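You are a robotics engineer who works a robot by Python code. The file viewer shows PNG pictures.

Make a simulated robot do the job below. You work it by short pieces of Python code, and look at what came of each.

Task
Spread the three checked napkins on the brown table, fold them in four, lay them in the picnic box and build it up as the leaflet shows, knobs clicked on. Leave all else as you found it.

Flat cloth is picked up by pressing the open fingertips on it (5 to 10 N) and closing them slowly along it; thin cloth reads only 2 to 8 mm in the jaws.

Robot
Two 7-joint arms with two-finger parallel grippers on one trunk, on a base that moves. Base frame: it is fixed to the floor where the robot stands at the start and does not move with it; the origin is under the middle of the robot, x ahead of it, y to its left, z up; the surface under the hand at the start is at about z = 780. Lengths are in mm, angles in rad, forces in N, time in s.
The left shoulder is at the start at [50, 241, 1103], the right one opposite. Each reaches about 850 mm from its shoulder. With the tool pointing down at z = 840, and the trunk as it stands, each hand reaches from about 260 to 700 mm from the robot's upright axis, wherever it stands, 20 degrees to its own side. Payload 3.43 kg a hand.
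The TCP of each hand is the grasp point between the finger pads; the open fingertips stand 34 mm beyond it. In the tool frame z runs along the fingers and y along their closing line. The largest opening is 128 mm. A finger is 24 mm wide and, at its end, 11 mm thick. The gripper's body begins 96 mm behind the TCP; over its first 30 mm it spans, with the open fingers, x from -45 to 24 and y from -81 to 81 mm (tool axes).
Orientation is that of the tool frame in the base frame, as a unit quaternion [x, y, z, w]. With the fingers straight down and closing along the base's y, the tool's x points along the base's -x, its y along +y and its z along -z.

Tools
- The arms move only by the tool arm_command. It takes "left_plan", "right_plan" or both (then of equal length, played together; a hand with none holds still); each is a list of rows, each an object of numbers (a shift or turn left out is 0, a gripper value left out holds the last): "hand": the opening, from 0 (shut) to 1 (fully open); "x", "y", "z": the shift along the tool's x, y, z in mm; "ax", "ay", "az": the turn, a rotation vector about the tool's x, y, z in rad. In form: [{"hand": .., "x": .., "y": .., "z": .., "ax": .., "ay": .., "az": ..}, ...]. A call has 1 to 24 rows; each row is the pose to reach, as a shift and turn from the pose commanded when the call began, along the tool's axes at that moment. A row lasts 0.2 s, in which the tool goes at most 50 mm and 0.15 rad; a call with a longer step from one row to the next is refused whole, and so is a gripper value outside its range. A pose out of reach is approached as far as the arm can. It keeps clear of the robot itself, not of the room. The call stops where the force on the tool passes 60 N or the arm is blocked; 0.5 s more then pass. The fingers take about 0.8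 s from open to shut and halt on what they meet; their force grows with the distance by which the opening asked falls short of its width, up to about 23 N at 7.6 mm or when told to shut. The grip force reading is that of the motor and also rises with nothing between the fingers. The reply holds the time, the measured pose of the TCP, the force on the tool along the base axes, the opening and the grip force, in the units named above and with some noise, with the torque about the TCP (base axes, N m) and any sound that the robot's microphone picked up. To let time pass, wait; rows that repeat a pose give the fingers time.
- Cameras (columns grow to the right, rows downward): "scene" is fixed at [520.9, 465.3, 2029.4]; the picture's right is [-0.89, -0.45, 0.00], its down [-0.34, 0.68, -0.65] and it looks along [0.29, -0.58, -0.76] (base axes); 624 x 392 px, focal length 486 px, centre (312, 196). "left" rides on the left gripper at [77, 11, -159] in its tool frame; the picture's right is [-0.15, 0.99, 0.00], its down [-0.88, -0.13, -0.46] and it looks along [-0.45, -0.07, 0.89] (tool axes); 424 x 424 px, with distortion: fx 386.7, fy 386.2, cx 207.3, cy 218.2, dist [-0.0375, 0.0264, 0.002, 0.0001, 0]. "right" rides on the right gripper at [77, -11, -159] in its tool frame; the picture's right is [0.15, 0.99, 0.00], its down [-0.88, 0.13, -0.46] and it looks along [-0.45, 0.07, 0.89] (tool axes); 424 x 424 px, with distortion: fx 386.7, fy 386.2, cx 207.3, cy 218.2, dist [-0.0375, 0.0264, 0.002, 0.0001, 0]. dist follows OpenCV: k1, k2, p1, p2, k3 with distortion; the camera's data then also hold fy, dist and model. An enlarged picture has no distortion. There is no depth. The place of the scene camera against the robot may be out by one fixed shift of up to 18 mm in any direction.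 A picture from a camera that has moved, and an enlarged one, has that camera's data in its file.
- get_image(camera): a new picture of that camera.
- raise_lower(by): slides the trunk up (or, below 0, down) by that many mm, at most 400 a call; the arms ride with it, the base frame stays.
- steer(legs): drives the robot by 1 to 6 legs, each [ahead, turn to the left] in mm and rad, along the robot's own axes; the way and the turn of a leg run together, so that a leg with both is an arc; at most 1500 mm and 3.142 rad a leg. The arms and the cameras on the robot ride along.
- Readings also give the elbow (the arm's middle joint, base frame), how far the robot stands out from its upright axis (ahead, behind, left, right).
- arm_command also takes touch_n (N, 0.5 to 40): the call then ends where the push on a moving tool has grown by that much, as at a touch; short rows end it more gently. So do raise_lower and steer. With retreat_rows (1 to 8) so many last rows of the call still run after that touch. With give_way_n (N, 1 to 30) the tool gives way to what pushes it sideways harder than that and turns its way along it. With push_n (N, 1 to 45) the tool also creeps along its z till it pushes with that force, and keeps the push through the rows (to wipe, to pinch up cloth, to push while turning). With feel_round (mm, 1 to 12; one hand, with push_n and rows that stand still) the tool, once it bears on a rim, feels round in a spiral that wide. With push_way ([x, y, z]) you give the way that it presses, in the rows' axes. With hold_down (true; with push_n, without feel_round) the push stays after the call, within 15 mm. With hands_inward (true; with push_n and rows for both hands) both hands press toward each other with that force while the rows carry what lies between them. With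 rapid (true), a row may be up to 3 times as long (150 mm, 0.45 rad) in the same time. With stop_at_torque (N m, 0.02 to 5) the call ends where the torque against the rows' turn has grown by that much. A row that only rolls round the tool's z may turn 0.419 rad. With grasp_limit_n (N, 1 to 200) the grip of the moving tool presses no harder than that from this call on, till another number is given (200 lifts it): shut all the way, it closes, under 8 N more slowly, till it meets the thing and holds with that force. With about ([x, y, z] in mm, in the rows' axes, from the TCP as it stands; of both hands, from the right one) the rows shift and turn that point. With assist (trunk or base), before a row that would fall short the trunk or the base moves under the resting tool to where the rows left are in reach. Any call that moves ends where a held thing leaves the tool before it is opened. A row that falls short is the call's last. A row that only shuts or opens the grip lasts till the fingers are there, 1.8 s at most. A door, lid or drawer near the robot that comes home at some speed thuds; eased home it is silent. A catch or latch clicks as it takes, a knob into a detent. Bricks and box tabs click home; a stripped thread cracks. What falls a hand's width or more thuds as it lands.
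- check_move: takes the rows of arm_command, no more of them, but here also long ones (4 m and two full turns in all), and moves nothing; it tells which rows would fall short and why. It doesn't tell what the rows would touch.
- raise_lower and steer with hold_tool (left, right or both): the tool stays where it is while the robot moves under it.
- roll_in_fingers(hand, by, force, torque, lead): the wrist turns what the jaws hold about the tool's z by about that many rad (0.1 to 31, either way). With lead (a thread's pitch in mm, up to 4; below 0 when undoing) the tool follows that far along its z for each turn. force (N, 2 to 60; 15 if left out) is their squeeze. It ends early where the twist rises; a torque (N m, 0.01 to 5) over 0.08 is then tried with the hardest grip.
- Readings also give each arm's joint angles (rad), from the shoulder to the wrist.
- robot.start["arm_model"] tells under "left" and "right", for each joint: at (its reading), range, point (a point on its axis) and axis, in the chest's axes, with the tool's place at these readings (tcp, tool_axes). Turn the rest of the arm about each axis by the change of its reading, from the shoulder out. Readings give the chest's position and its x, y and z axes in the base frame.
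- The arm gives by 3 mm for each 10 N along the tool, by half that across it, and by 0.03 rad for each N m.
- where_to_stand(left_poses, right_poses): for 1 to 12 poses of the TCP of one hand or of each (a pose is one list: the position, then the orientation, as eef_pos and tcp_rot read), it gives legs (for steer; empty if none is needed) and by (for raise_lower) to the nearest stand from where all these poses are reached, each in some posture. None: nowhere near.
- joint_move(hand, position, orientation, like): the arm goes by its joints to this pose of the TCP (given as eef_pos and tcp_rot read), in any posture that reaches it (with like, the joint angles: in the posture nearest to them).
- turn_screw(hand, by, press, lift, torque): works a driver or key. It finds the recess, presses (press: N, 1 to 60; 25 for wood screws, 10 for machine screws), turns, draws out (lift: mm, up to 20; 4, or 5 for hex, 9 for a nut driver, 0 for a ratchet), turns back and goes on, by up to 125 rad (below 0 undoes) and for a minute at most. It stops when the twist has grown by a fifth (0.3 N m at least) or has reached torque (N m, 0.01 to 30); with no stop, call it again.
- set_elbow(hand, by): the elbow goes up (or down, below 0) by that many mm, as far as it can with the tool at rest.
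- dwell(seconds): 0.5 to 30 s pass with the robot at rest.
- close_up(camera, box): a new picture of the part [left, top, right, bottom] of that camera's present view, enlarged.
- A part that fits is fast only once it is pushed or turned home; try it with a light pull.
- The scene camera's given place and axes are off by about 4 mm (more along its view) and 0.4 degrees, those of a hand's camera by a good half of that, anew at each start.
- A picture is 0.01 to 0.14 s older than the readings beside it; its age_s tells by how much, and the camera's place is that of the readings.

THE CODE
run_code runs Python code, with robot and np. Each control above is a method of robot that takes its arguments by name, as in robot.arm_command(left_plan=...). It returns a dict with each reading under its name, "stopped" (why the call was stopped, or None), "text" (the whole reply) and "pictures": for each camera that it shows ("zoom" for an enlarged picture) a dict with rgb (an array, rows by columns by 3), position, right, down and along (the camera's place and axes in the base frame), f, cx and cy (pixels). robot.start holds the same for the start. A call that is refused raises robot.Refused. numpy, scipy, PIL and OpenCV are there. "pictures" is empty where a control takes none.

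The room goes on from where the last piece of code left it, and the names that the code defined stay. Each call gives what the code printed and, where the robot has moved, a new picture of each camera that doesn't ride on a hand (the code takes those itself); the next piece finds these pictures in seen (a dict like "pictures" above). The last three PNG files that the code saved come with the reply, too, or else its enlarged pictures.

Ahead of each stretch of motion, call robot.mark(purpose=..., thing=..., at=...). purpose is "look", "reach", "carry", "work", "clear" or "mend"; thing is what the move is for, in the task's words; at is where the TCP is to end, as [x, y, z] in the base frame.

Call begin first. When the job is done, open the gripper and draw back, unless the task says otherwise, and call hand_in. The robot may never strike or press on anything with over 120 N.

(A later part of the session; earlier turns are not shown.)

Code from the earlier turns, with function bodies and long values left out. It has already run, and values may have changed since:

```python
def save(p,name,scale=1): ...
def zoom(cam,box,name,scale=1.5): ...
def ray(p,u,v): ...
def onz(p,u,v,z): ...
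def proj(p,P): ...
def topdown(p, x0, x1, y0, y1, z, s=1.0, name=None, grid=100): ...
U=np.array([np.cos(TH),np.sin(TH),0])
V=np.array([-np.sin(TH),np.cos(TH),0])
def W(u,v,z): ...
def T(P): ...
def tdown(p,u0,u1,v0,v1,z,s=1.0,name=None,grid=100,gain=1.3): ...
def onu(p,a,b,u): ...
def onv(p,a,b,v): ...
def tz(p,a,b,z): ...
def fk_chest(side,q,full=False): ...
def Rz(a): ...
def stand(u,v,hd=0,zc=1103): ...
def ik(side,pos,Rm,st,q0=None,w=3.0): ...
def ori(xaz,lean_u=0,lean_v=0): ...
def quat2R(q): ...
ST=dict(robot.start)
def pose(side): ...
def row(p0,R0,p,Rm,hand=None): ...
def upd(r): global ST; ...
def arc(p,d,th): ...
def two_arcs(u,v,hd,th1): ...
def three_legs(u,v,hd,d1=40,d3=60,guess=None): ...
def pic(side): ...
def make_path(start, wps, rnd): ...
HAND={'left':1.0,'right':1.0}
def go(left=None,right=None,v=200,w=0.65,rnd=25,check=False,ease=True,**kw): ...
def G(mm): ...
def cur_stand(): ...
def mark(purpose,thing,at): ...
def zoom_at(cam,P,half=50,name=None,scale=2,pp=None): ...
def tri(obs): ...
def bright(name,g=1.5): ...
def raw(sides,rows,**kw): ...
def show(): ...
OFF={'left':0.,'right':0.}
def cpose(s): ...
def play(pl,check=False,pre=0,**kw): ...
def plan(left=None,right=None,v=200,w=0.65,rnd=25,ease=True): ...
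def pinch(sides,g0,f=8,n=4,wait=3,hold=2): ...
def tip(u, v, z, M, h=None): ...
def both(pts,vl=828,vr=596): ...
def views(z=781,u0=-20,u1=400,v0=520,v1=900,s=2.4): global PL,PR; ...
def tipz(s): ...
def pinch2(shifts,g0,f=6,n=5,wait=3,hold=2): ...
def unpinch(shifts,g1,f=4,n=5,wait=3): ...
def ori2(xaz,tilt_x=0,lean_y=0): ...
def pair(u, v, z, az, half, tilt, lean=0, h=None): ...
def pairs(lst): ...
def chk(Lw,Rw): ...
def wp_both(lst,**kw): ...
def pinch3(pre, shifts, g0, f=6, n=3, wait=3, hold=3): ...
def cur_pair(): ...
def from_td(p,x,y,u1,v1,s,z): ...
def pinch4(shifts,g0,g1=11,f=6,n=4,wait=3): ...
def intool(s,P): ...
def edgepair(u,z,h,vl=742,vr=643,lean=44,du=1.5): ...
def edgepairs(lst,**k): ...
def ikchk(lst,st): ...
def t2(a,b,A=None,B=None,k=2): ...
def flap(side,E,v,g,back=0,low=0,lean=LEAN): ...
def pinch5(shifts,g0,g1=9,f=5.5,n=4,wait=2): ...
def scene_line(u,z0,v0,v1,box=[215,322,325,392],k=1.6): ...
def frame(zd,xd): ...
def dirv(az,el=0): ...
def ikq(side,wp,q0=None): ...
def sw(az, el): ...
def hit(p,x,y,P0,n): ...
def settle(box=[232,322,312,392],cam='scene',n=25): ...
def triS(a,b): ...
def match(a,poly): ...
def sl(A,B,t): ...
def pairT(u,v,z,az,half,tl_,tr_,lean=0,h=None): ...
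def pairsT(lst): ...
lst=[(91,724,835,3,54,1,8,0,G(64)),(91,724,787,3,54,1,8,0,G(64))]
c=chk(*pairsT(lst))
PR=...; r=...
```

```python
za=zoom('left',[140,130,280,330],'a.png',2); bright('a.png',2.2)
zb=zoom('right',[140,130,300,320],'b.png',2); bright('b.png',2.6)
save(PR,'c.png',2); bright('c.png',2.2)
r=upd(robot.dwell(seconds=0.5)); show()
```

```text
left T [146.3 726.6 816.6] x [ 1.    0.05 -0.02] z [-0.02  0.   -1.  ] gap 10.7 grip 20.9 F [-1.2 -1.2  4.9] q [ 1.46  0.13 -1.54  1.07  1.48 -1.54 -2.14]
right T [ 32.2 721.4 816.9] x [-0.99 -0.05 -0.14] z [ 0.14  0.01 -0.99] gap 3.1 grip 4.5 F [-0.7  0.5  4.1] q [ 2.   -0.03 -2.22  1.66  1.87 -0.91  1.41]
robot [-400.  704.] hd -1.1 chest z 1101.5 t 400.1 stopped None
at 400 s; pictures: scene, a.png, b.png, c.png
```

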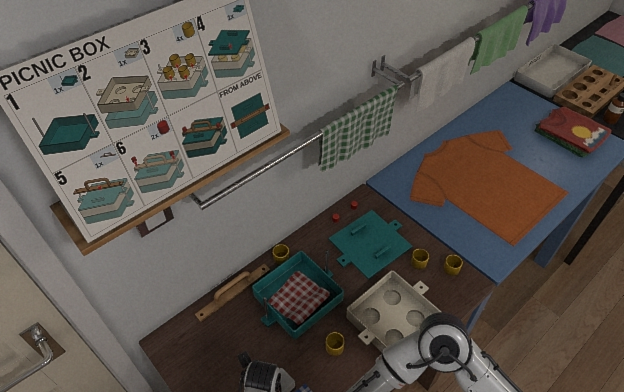

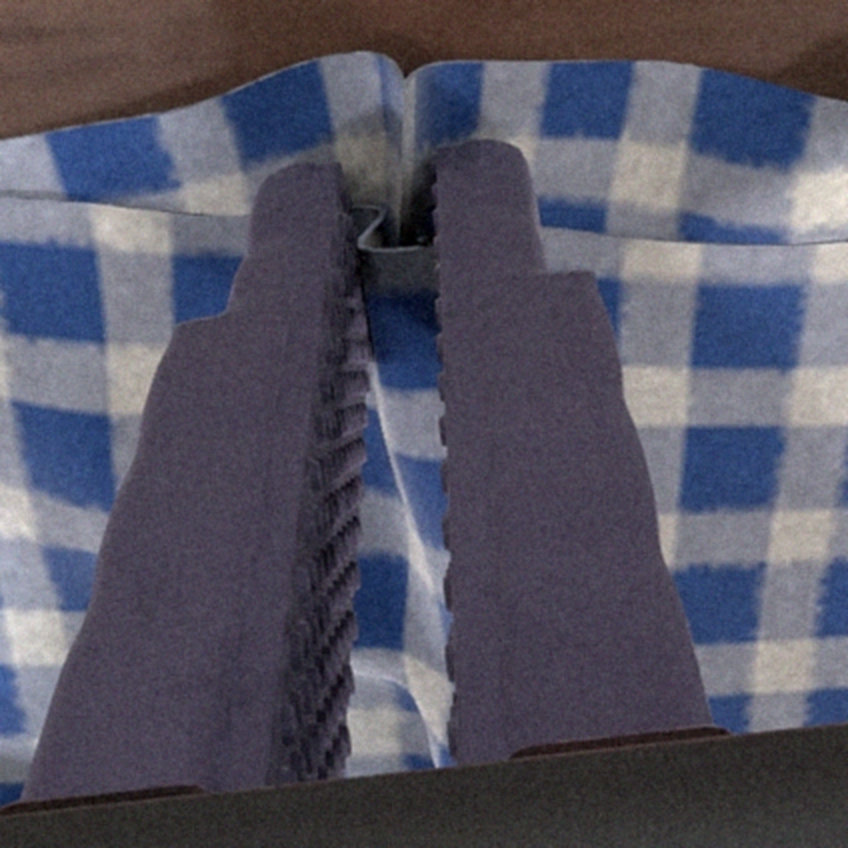

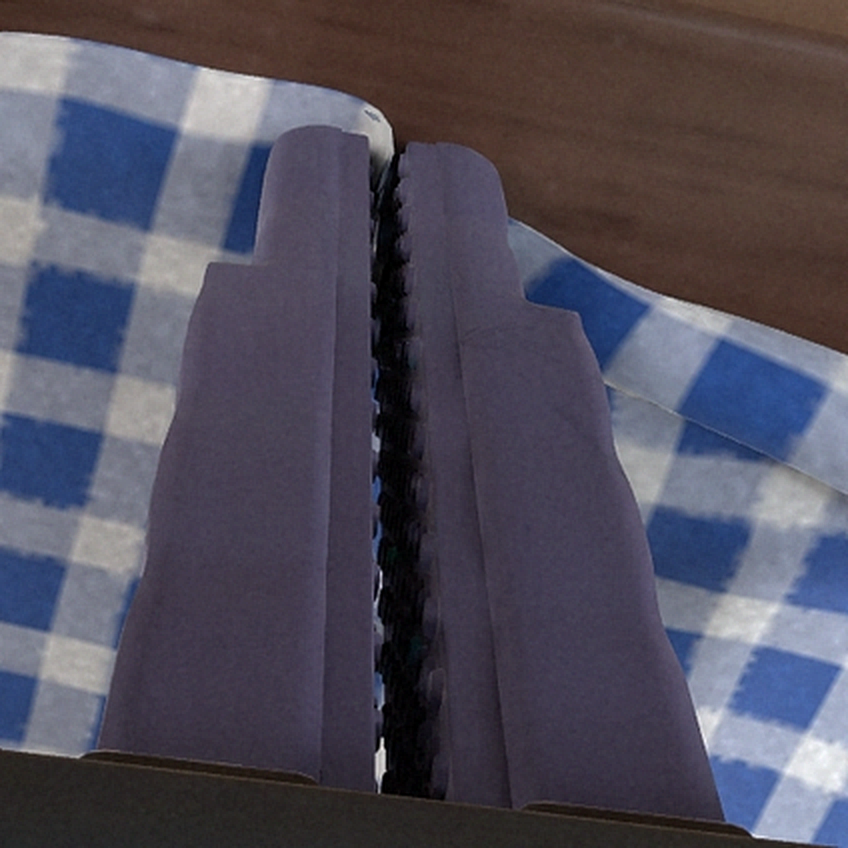

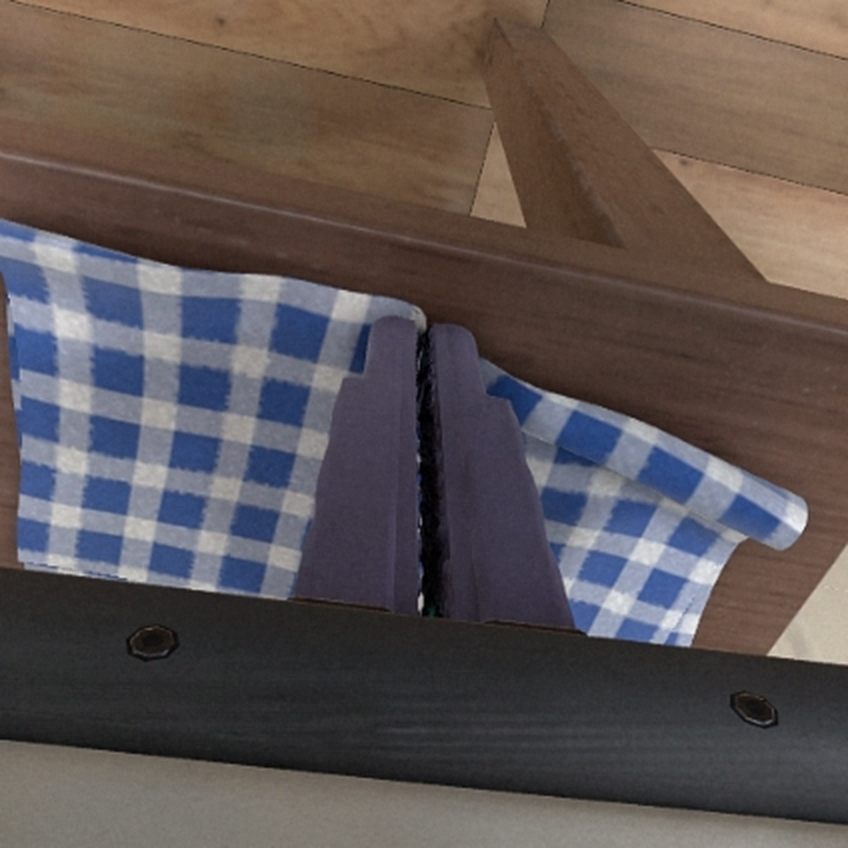

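```python
mark('mend','blue napkin',W(91,724,817))
r=upd(robot.arm_command(left_plan=[{'hand':G(15),'x':.2},{'hand':G(19),'x':.4},{'hand':G(22),'x':.6}],right_plan=[{'hand':G(14),'x':.2},{'hand':G(26),'x':.4},{'hand':G(36),'x':.6}]))
HAND['left']=G(22); HAND['right']=G(36)
show()
za=zoom('left',[130,120,290,300],'a.png',1.8); bright('a.png',2.2)
PR=pic('right'); save(PR,'c.png',2); bright('c.png',2.2)
```

```text
left T [146.4 726.4 816.6] x [ 1.    0.05 -0.02] z [-0.02 -0.   -1.  ] gap 21.6 grip 0.0 F [ 0.2 -2.2  4.1] q [ 1.46  0.14 -1.54  1.08  1.48 -1.54 -2.14]
right T [ 31.6 721.8 817. ] x [-0.99 -0.05 -0.14] z [ 0.14  0.01 -0.99] gap 35.5 grip 0.1 F [-2.3 -0.   3.6] q [ 2.   -0.03 -2.21  1.66  1.87 -0.91  1.42]
robot [-400.  704.] hd -1.1 chest z 1101.5 t 402.5 stopped None
at 403 s; pictures: scene, a.png, c.png
```

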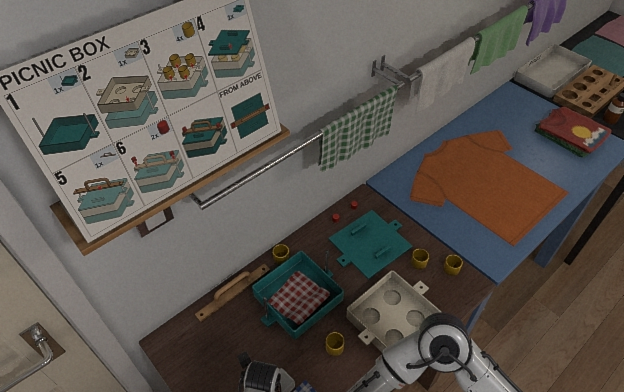

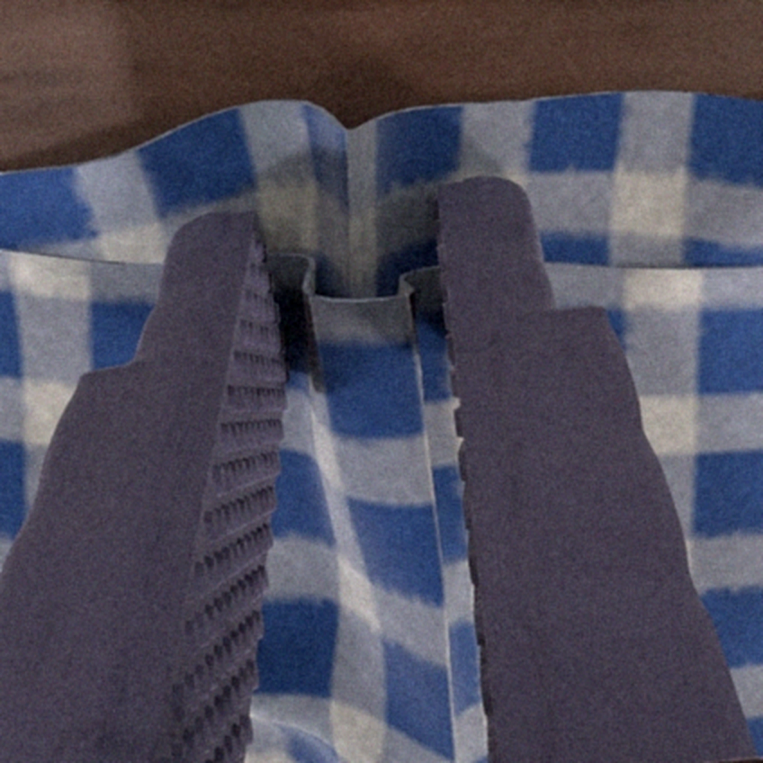

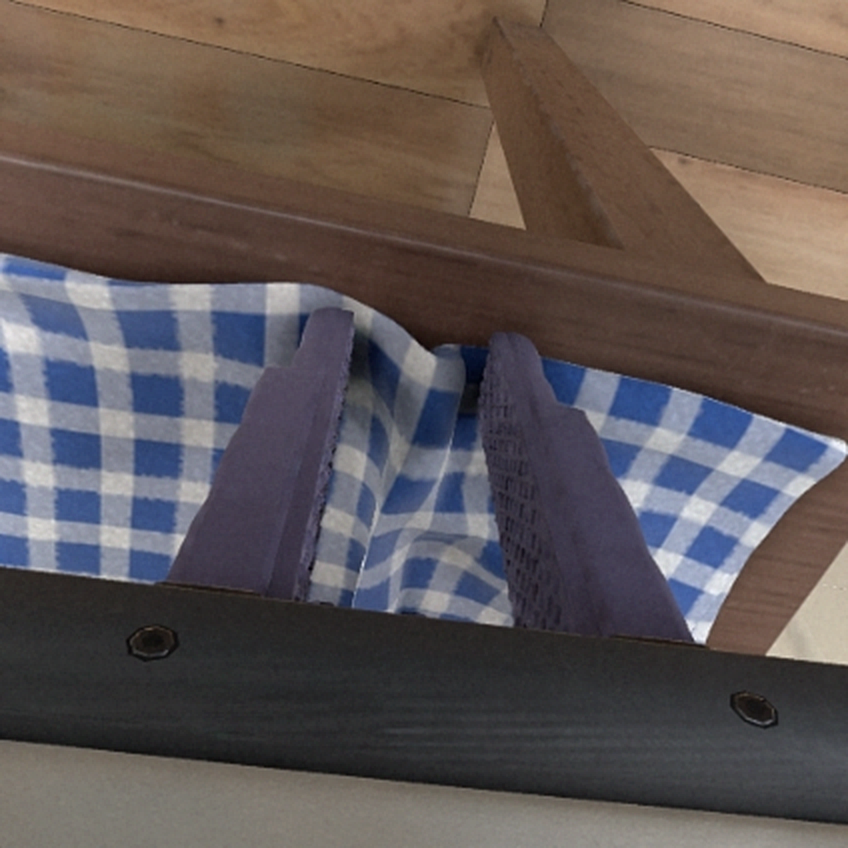

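```python
OFF['left']=1.6; OFF['right']=1.4
print(cur_pair(), T(pose('left')[0]+34*pose('left')[1][:,2]),T(pose('right')[0]+34*pose('right')[1][:,2]))
print('top layer edge',[tz(za,x/1.8,y/1.8,z_).round(1) for x,y,z_ in((120,262,784),(600,265,784),(355,298,808))],'inner edge',[tz(za,x/1.8,y/1.8,z_).round(1) for x,y,z_ in((285,100,783),(440,104,783),(350,128,800))])
Lw=[tip(146,726.5,788,ori2(3,1,0),G(23)),tip(160,727.5,788,ori2(3,1,0),G(23)),tip(160,727.5,784.5,ori2(3,1,0),G(23))]
Rw=[tip(37,722,793,ori2(183,6,0),G(38)),tip(36,722,794,ori2(183,3,0),G(40)),tip(36,722,790,ori2(183,3,0),G(40))]
c=chk(Lw,Rw); print(c)
if 'every row' in c:
    r=go(Lw,Rw,v=[35,45,30],rnd=3)
    show()
    za=zoom('left',[130,120,290,300],'a.png',1.8); bright('a.png',2.2)
    PR=pic('right'); save(PR,'c.png',2); bright('c.png',2.2)
```

```text
(array([ 91.18, 724.21, 782.98]), np.float64(2.188132822236936), np.float64(54.7284443990964)) [145.87 726.3  782.6 ] [ 36.49 722.12 783.35]
top layer edge [array([149.9, 757.9, 784. ]), array([143.5, 697.6, 784. ]), array([152.6, 727.8, 808. ])] inner edge [array([168.4, 734.7, 783. ]), array([166.1, 716.1, 783. ]), array([169.6, 726.6, 800. ])]
every row is in reach
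left T [160.6 727.7 818.1] x [ 1.    0.05 -0.02] z [-0.02  0.   -1.  ] gap 21.7 grip 0.0 F [-0.4 -1.1 -1.2] q [ 1.46  0.1  -1.53  0.97  1.48 -1.55 -2.2 ]
right T [ 33.9 721.4 823.2] x [-1.   -0.06 -0.04] z [ 0.04  0.   -1.  ] gap 38.5 grip 0.1 F [ 0.3 -0.3  0. ] q [ 1.95 -0.   -2.16  1.56  1.97 -1.02  1.27]
robot [-400.  704.] hd -1.1 chest z 1101.5 t 404.0 stopped None
at 404 s; pictures: scene, a.png, c.png
```

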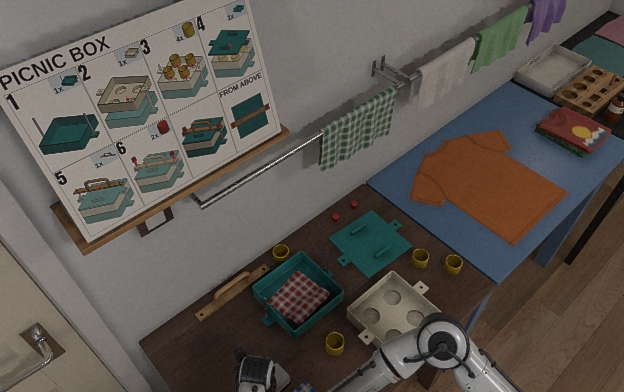

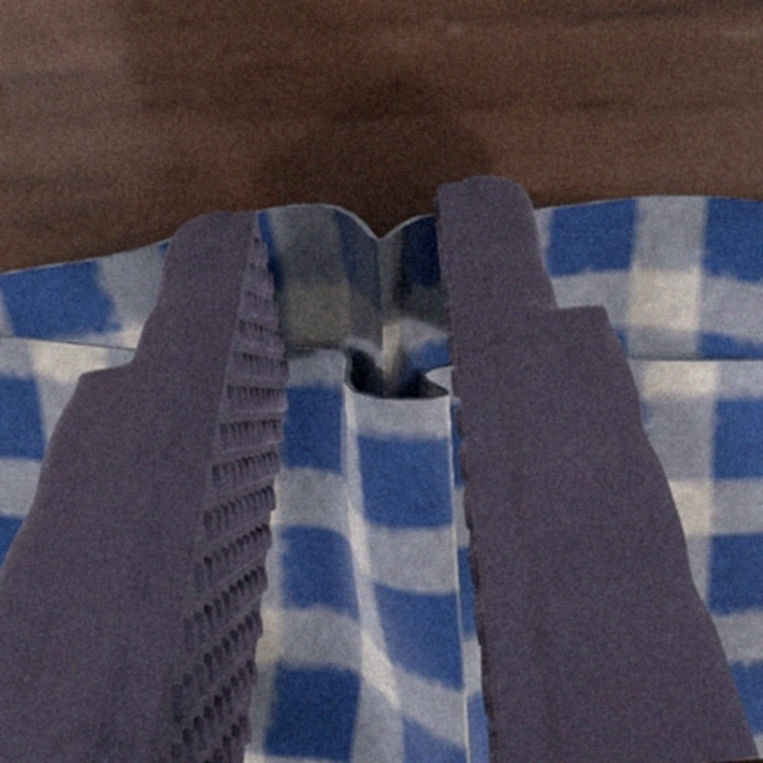

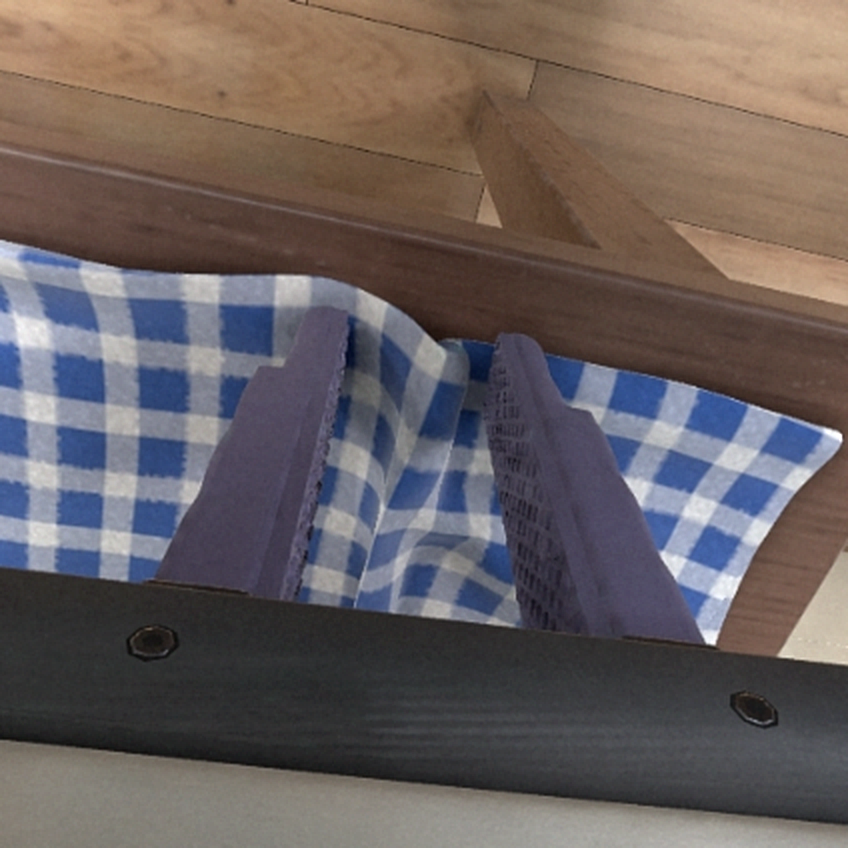

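```python
mark('work','blue napkin',W(100,725,817))
args={}
for s,pre_,g0 in(('left',4.0*U+0.5*V,23),('right',0*U+1.5*V,39)):
    p0,R0=pose(s); d0=R0.T@pre_
    mk=lambda d,**k: dict(x=float(d[0]),y=float(d[1]),z=float(d[2]),**k)
    z0=0 if s=='left' else 3.0
    rows=[mk(d0+[0,0,z0*.5]),mk(d0+[0,0,z0]),mk(d0+[0,0,z0]),mk(d0+[0,0,z0])]
    for i in range(4):
        k=(i+1)/4; rows.append(mk(d0+[0.8*k,0,z0],hand=G(g0+(9-g0)*k)))
    args[s+'_plan']=rows
r=upd(robot.arm_command(**args,push_n=6))
print({s:(ST[s+'_finger_gap'],round(ST[s+'_wrist_force'][2],1),round(tipz(s),1)) for s in('left','right')},r['stopped'])
r=raw(['left','right'],[{'hand':0.0,'z':-0.5},{'hand':0.0,'z':-1.0}])
show()
za=zoom('left',[130,120,290,300],'a.png',1.8); bright('a.png',2.2)
PR=pic('right'); save(PR,'c.png',2); bright('c.png',2.2)
```

```text
{'left': (8.2, 4.9, np.float64(782.2)), 'right': (7.0, 6.2, np.float64(782.1))} None
left T [165.1 727.8 816.3] x [ 1.    0.06 -0.02] z [-0.02  0.01 -1.  ] gap 2.3 grip 23.3 F [-1.4 -0.3  3. ] q [ 1.46  0.08 -1.53  0.93  1.47 -1.55 -2.22]
right T [ 33.8 723.1 816.1] x [-1.   -0.05 -0.05] z [ 0.05 -0.   -1.  ] gap 2.5 grip 19.2 F [ 1.4 -0.   2.7] q [ 1.94 -0.02 -2.17  1.56  1.95 -1.01  1.29]
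robot [-400.  704.] hd -1.1 chest z 1101.4 t 408.6 stopped None
at 409 s; pictures: scene, a.png, c.png
```

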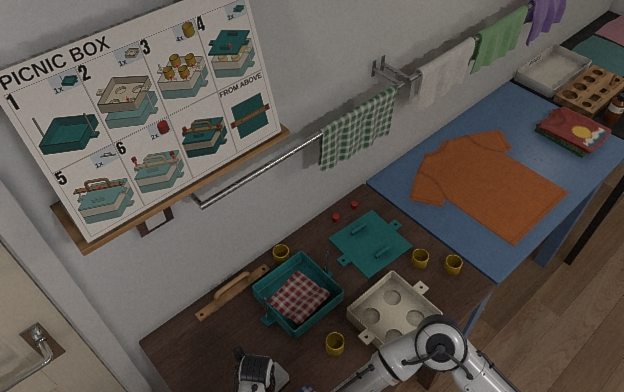

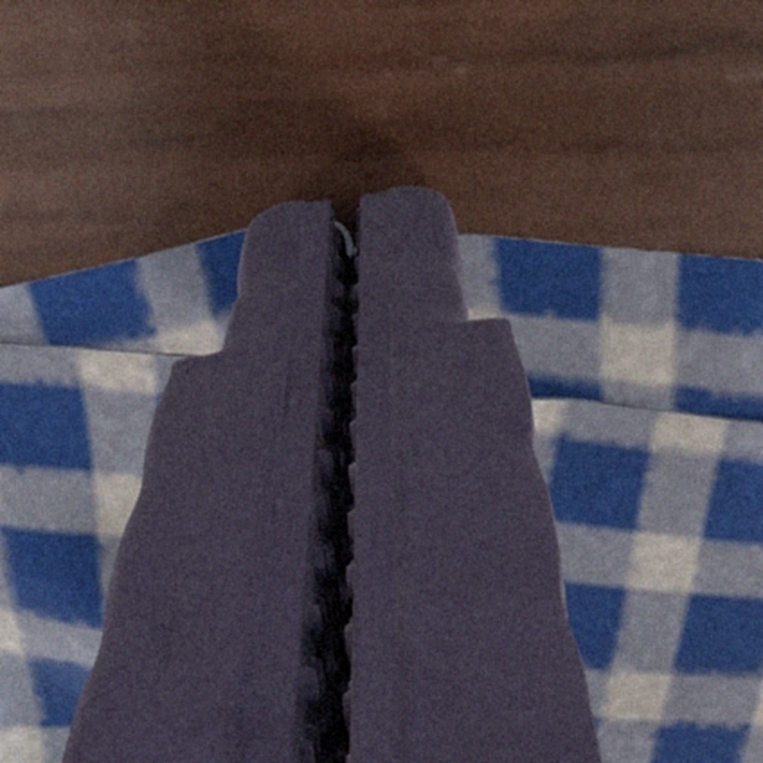

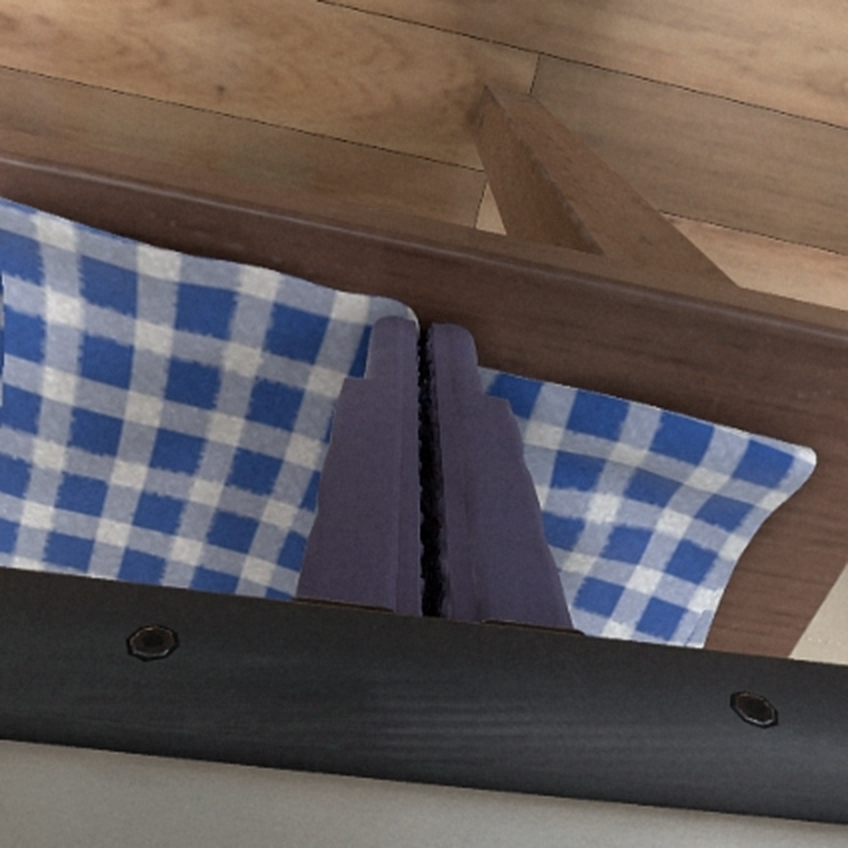

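```python
OFF['left']=1.2; OFF['right']=1.1
c_,az_,hf=cur_pair(); print(c_,az_,hf)
lst=[(c_[0],c_[1],832,az_,hf+0.5,1,3,0,0)]
mark('work','blue napkin',W(100,725,959))
r=go(*pairsT(lst),v=70)
show()
PL=pic('left'); PR=pic('right'); save(PL,'a.png',2); save(PR,'b.png',2); bright('a.png',1.7); bright('b.png',2.0)
```

```text
[100.01 725.53 782.23] 2.209221005607216 64.43874505154126
left T [165.6 728.8 863.4] x [ 1.    0.04 -0.02] z [-0.02 -0.   -1.  ] gap 2.2 grip 22.9 F [-0.1 -2.3 -0.9] q [ 1.52  0.1  -1.48  0.96  1.5  -1.62 -2.22]
right T [ 33.2 722.9 864.9] x [-1.   -0.04 -0.05] z [ 0.05  0.   -1.  ] gap 2.5 grip 19.8 F [-0.1 -1.2 -0.5] q [ 2.    0.03 -2.09  1.57  2.01 -1.1   1.27]
robot [-400.  704.] hd -1.1 chest z 1101.5 t 410.8 stopped None
at 411 s; pictures: scene, a.png, b.png
```

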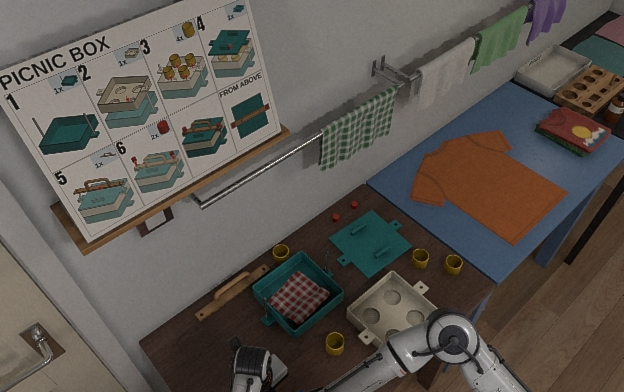

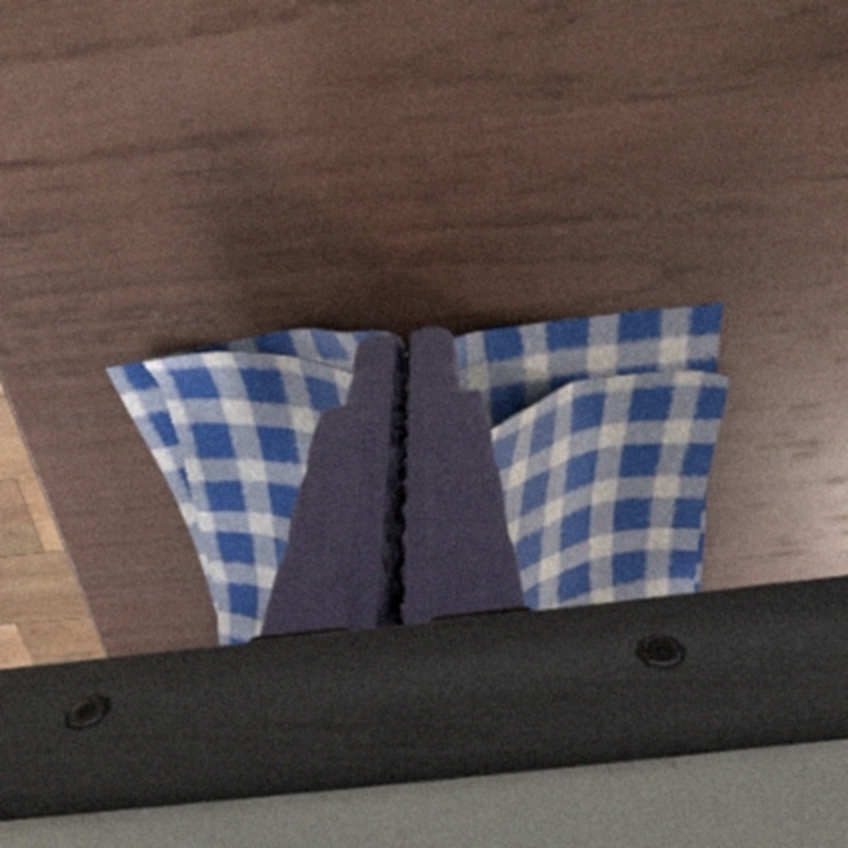

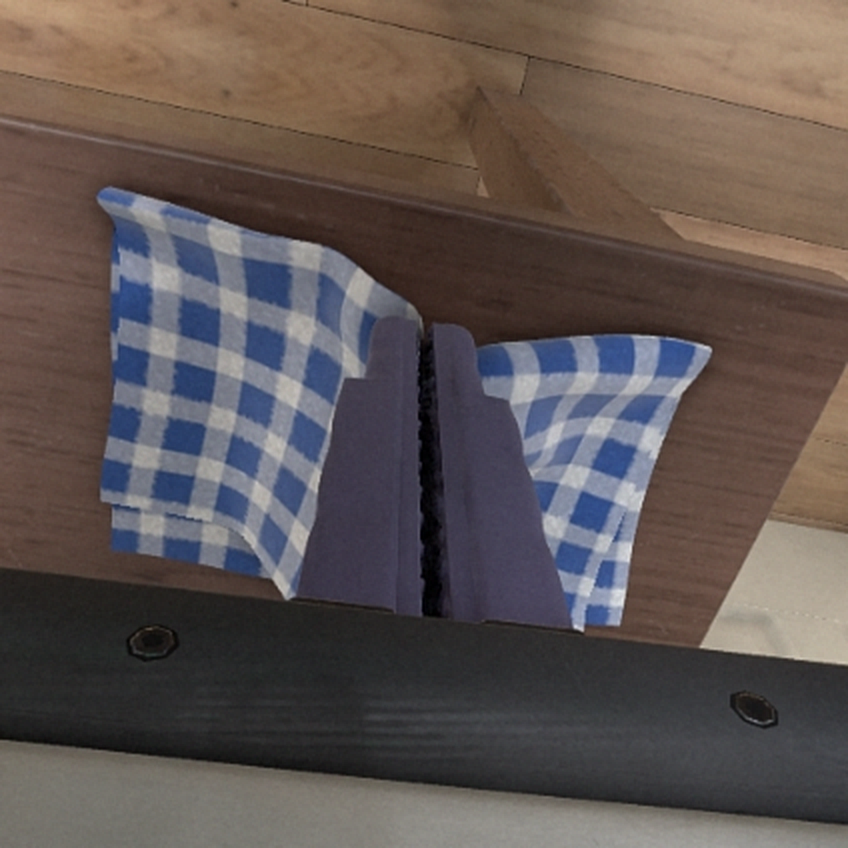

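```python
H2=hf+0.8
lst=[(98,725,885,3,H2,1,3,0,0),(100,723,925,12,H2,1,3,0,0),(130,718,928,50,H2,1,3,3,0),(175,712,922,90,H2,1,3,10,0)]
c=chk(*pairsT(lst)); print(c)
if 'every row' in c:
    mark('work','blue napkin',W(170,712,955))
    r=go(*pairsT(lst),v=[110,110,130,130],w=0.6,rnd=15)
    show()
    zs=settle(box=[225,332,315,392],n=5); save(zs,'c.png',1.4); bright('c.png',1.6)
    za=zoom('left',[140,50,280,190],'a.png',1.5); bright('a.png',1.8); zb=zoom('right',[145,50,285,190],'b.png',1.5); bright('b.png',2.2)
```

```text
every row is in reach
left T [169.5 777.1 955.1] x [ 0.01  1.   -0.01] z [ 0.17 -0.02 -0.98] gap 2.2 grip 22.6 F [ 0.8 -2.8  0.2] q [ 1.65  0.32 -1.41  1.3   1.45 -1.66 -0.6 ]
right T [168.4 644.6 954.6] x [ 0.   -1.   -0.06] z [ 0.18  0.06 -0.98] gap 2.5 grip 19.8 F [-1.5 -0.  -0.9] q [ 1.93  0.23 -1.87  1.25  1.85 -1.34 -0.62]
robot [-400.  704.] hd -1.1 chest z 1101.5 t 414.8 stopped None
settled after 3
at 415 s; pictures: scene, c.png, a.png, b.png
```

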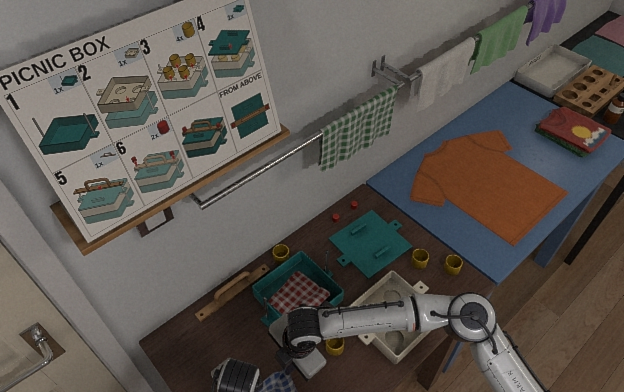

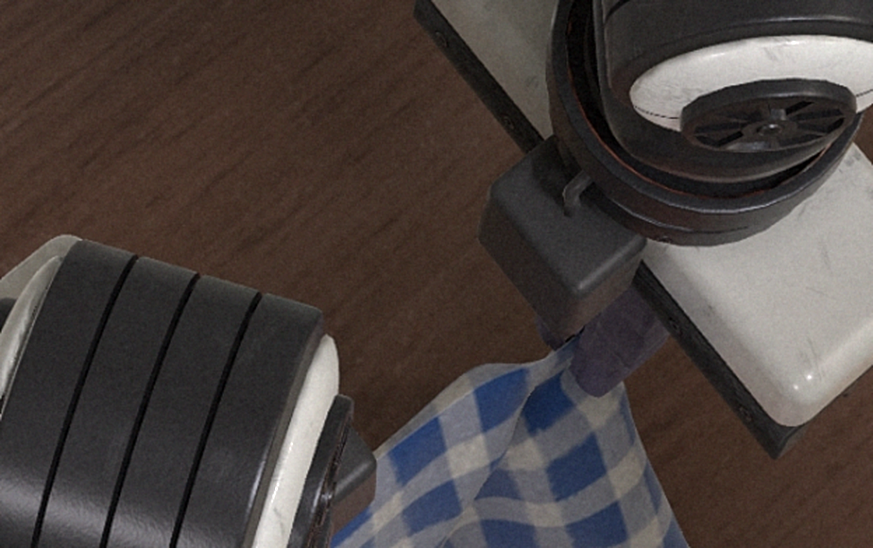

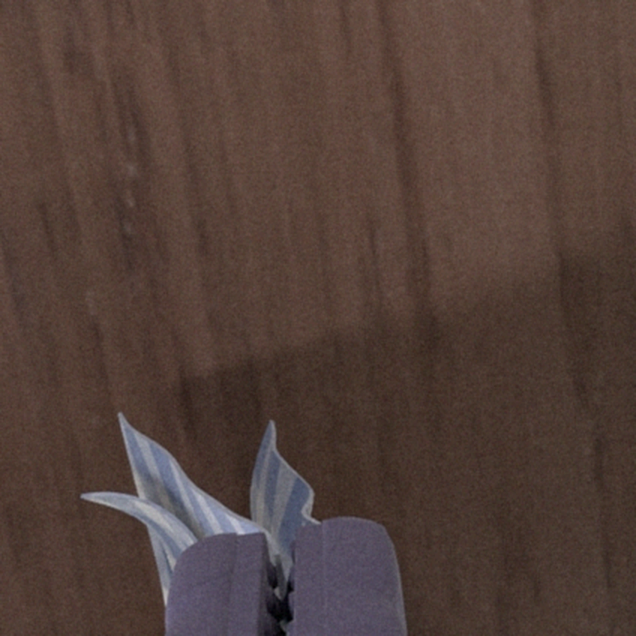

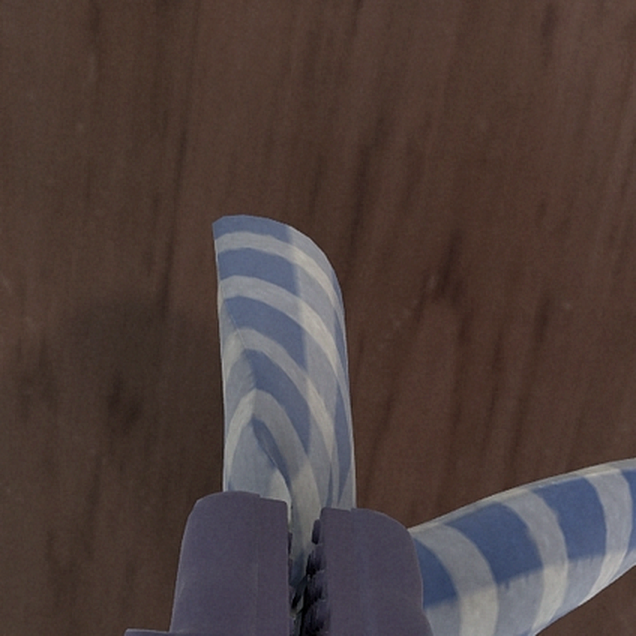

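```python
PL=pic('left'); PR=pic('right'); save(PL,'a.png',2); save(PR,'b.png',2); bright('a.png',1.7); bright('b.png',2.0)
zs=robot.close_up(camera='scene',box=[240,352,320,392])['pictures']['zoom']; save(zs,'c.png',1.4); bright('c.png',1.6)
```

```text
at 415 s; pictures: a.png, b.png, c.png
```

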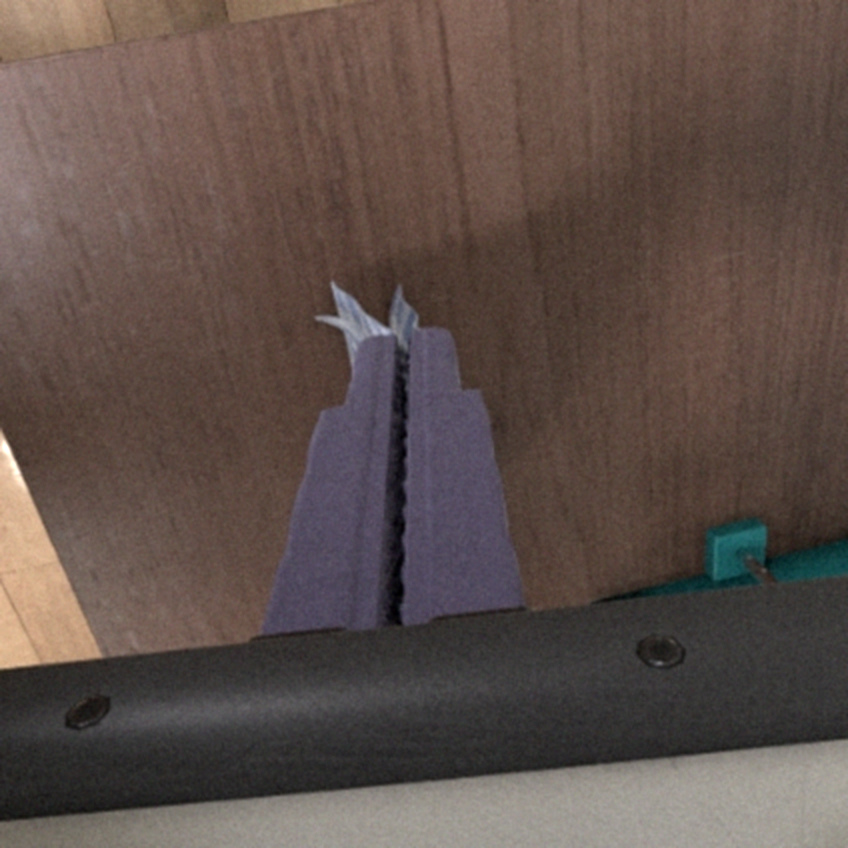

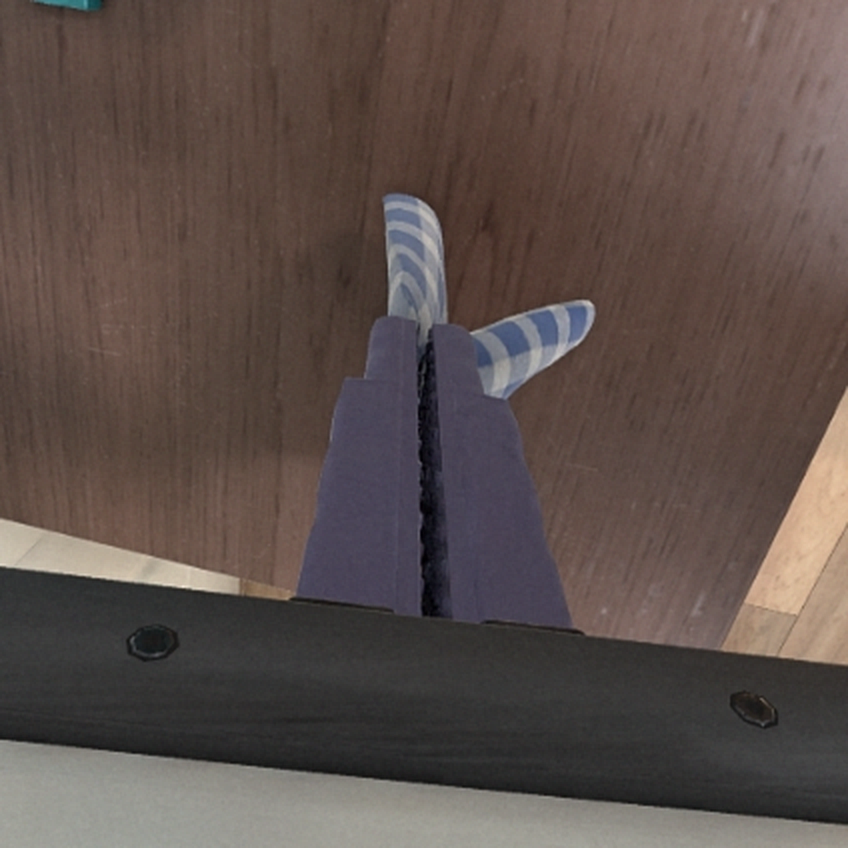

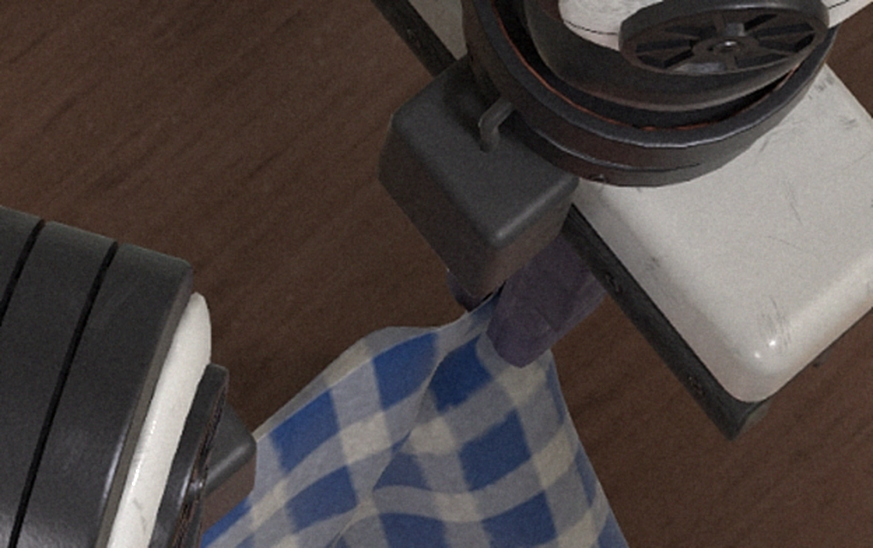

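```python
H2=hf+2.5
lst=[(186,688,921,90,H2,1,3,14,0),(135,705,893,90,H2,1,3,22,0),(80,722,850,90,H2,1,3,32,0),(42,726,812,90,H2,1,3,41,0),(12,726,796,90,H2,1,3,45,0)]
c=chk(*pairsT(lst+[(25,726,783,90,H2,1,3,45,G(70)),(0,726,785,90,H2,1,3,45,0)])); print(c)
if 'every row' in c:
    mark('work','blue napkin',W(-12,726,820))
    r=go(*pairsT(lst),v=[70,110,120,110,70],w=0.5,rnd=12)
    show()
    views(z=785,u0=-60,u1=220,v0=580,v1=880,s=3)
```

```text
every row is in reach
left T [-12.2 793.6 819.8] x [ 0.02  1.   -0.01] z [ 0.71 -0.02 -0.71] gap 2.2 grip 22.7 F [-1.5 -3.1  3. ] q [ 1.34  0.53 -1.89  2.44  0.38 -1.75  0.38]
right T [-12.8 656.4 820.9] x [ 0.04 -1.   -0.03] z [ 0.7   0.05 -0.71] gap 2.5 grip 20.2 F [-0.7 -0.1 -2.5] q [ 1.83  0.1  -2.22  2.33  0.67 -1.46  0.86]
robot [-400.  704.] hd -1.1 chest z 1100.9 t 418.6 stopped None
at 419 s; pictures: scene, a.png, b.png
```

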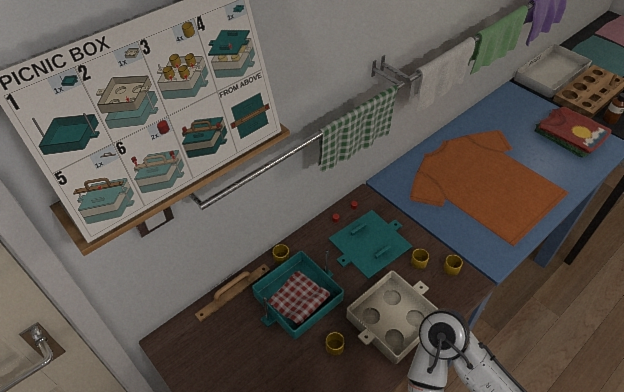

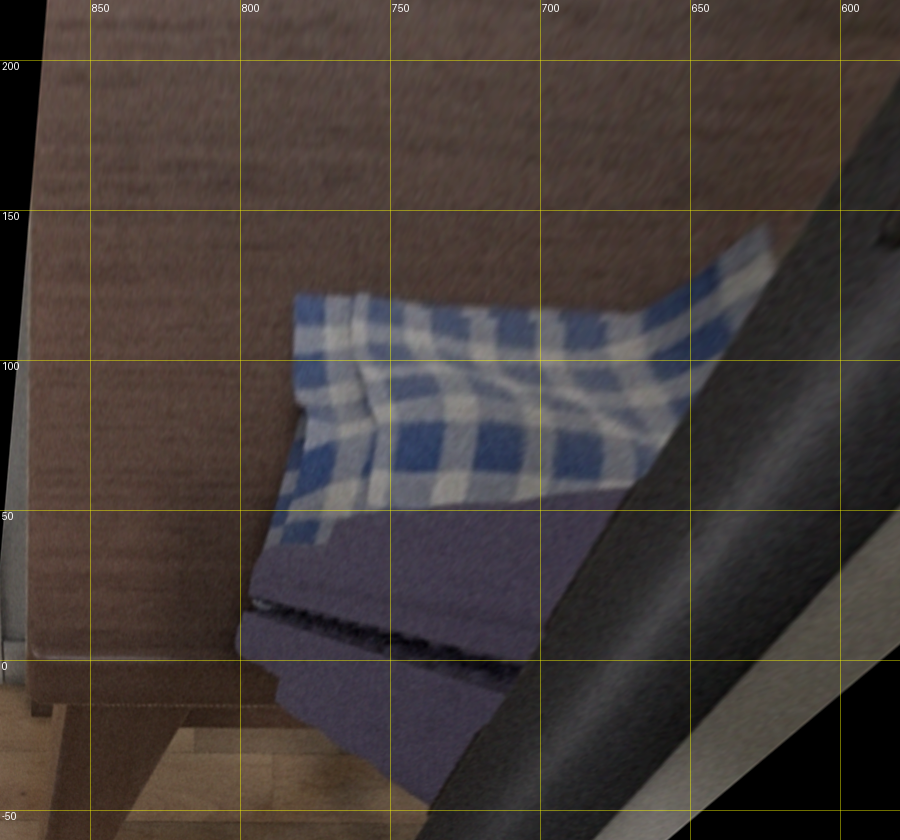

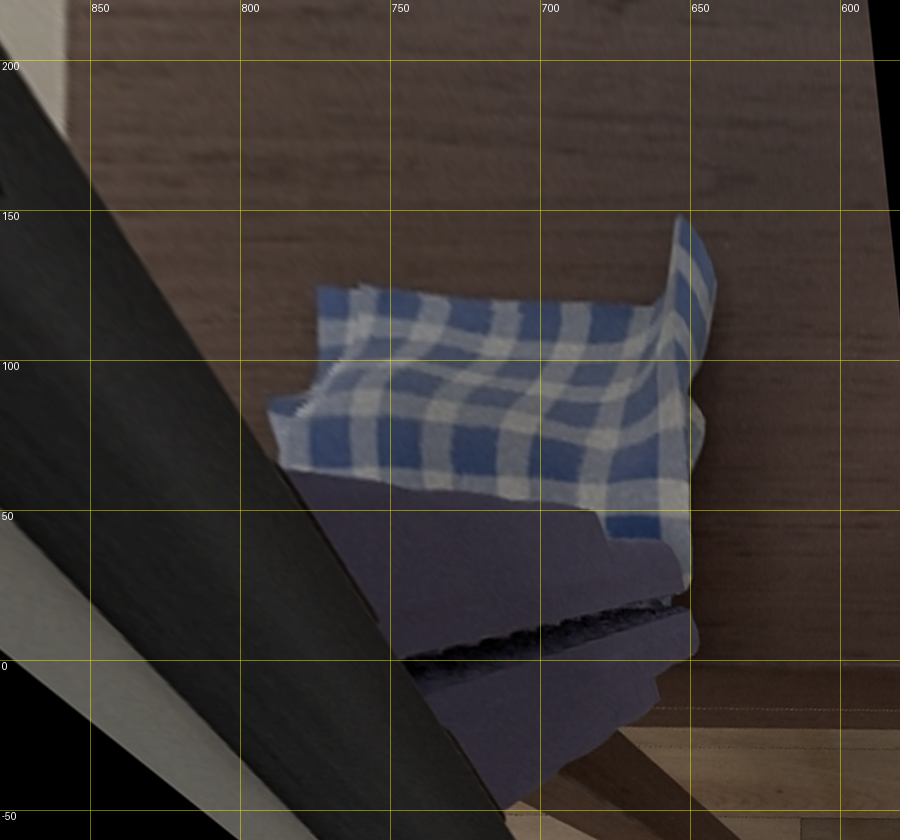

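```python
save(PL,'c.png',2); bright('c.png',1.6)
za=zoom('left',[170,100,370,300],'a.png',2); bright('a.png',1.7)
zb=zoom('right',[50,90,260,300],'b.png',2); bright('b.png',2.2)
```

```text
at 419 s; pictures: c.png, a.png, b.png
```

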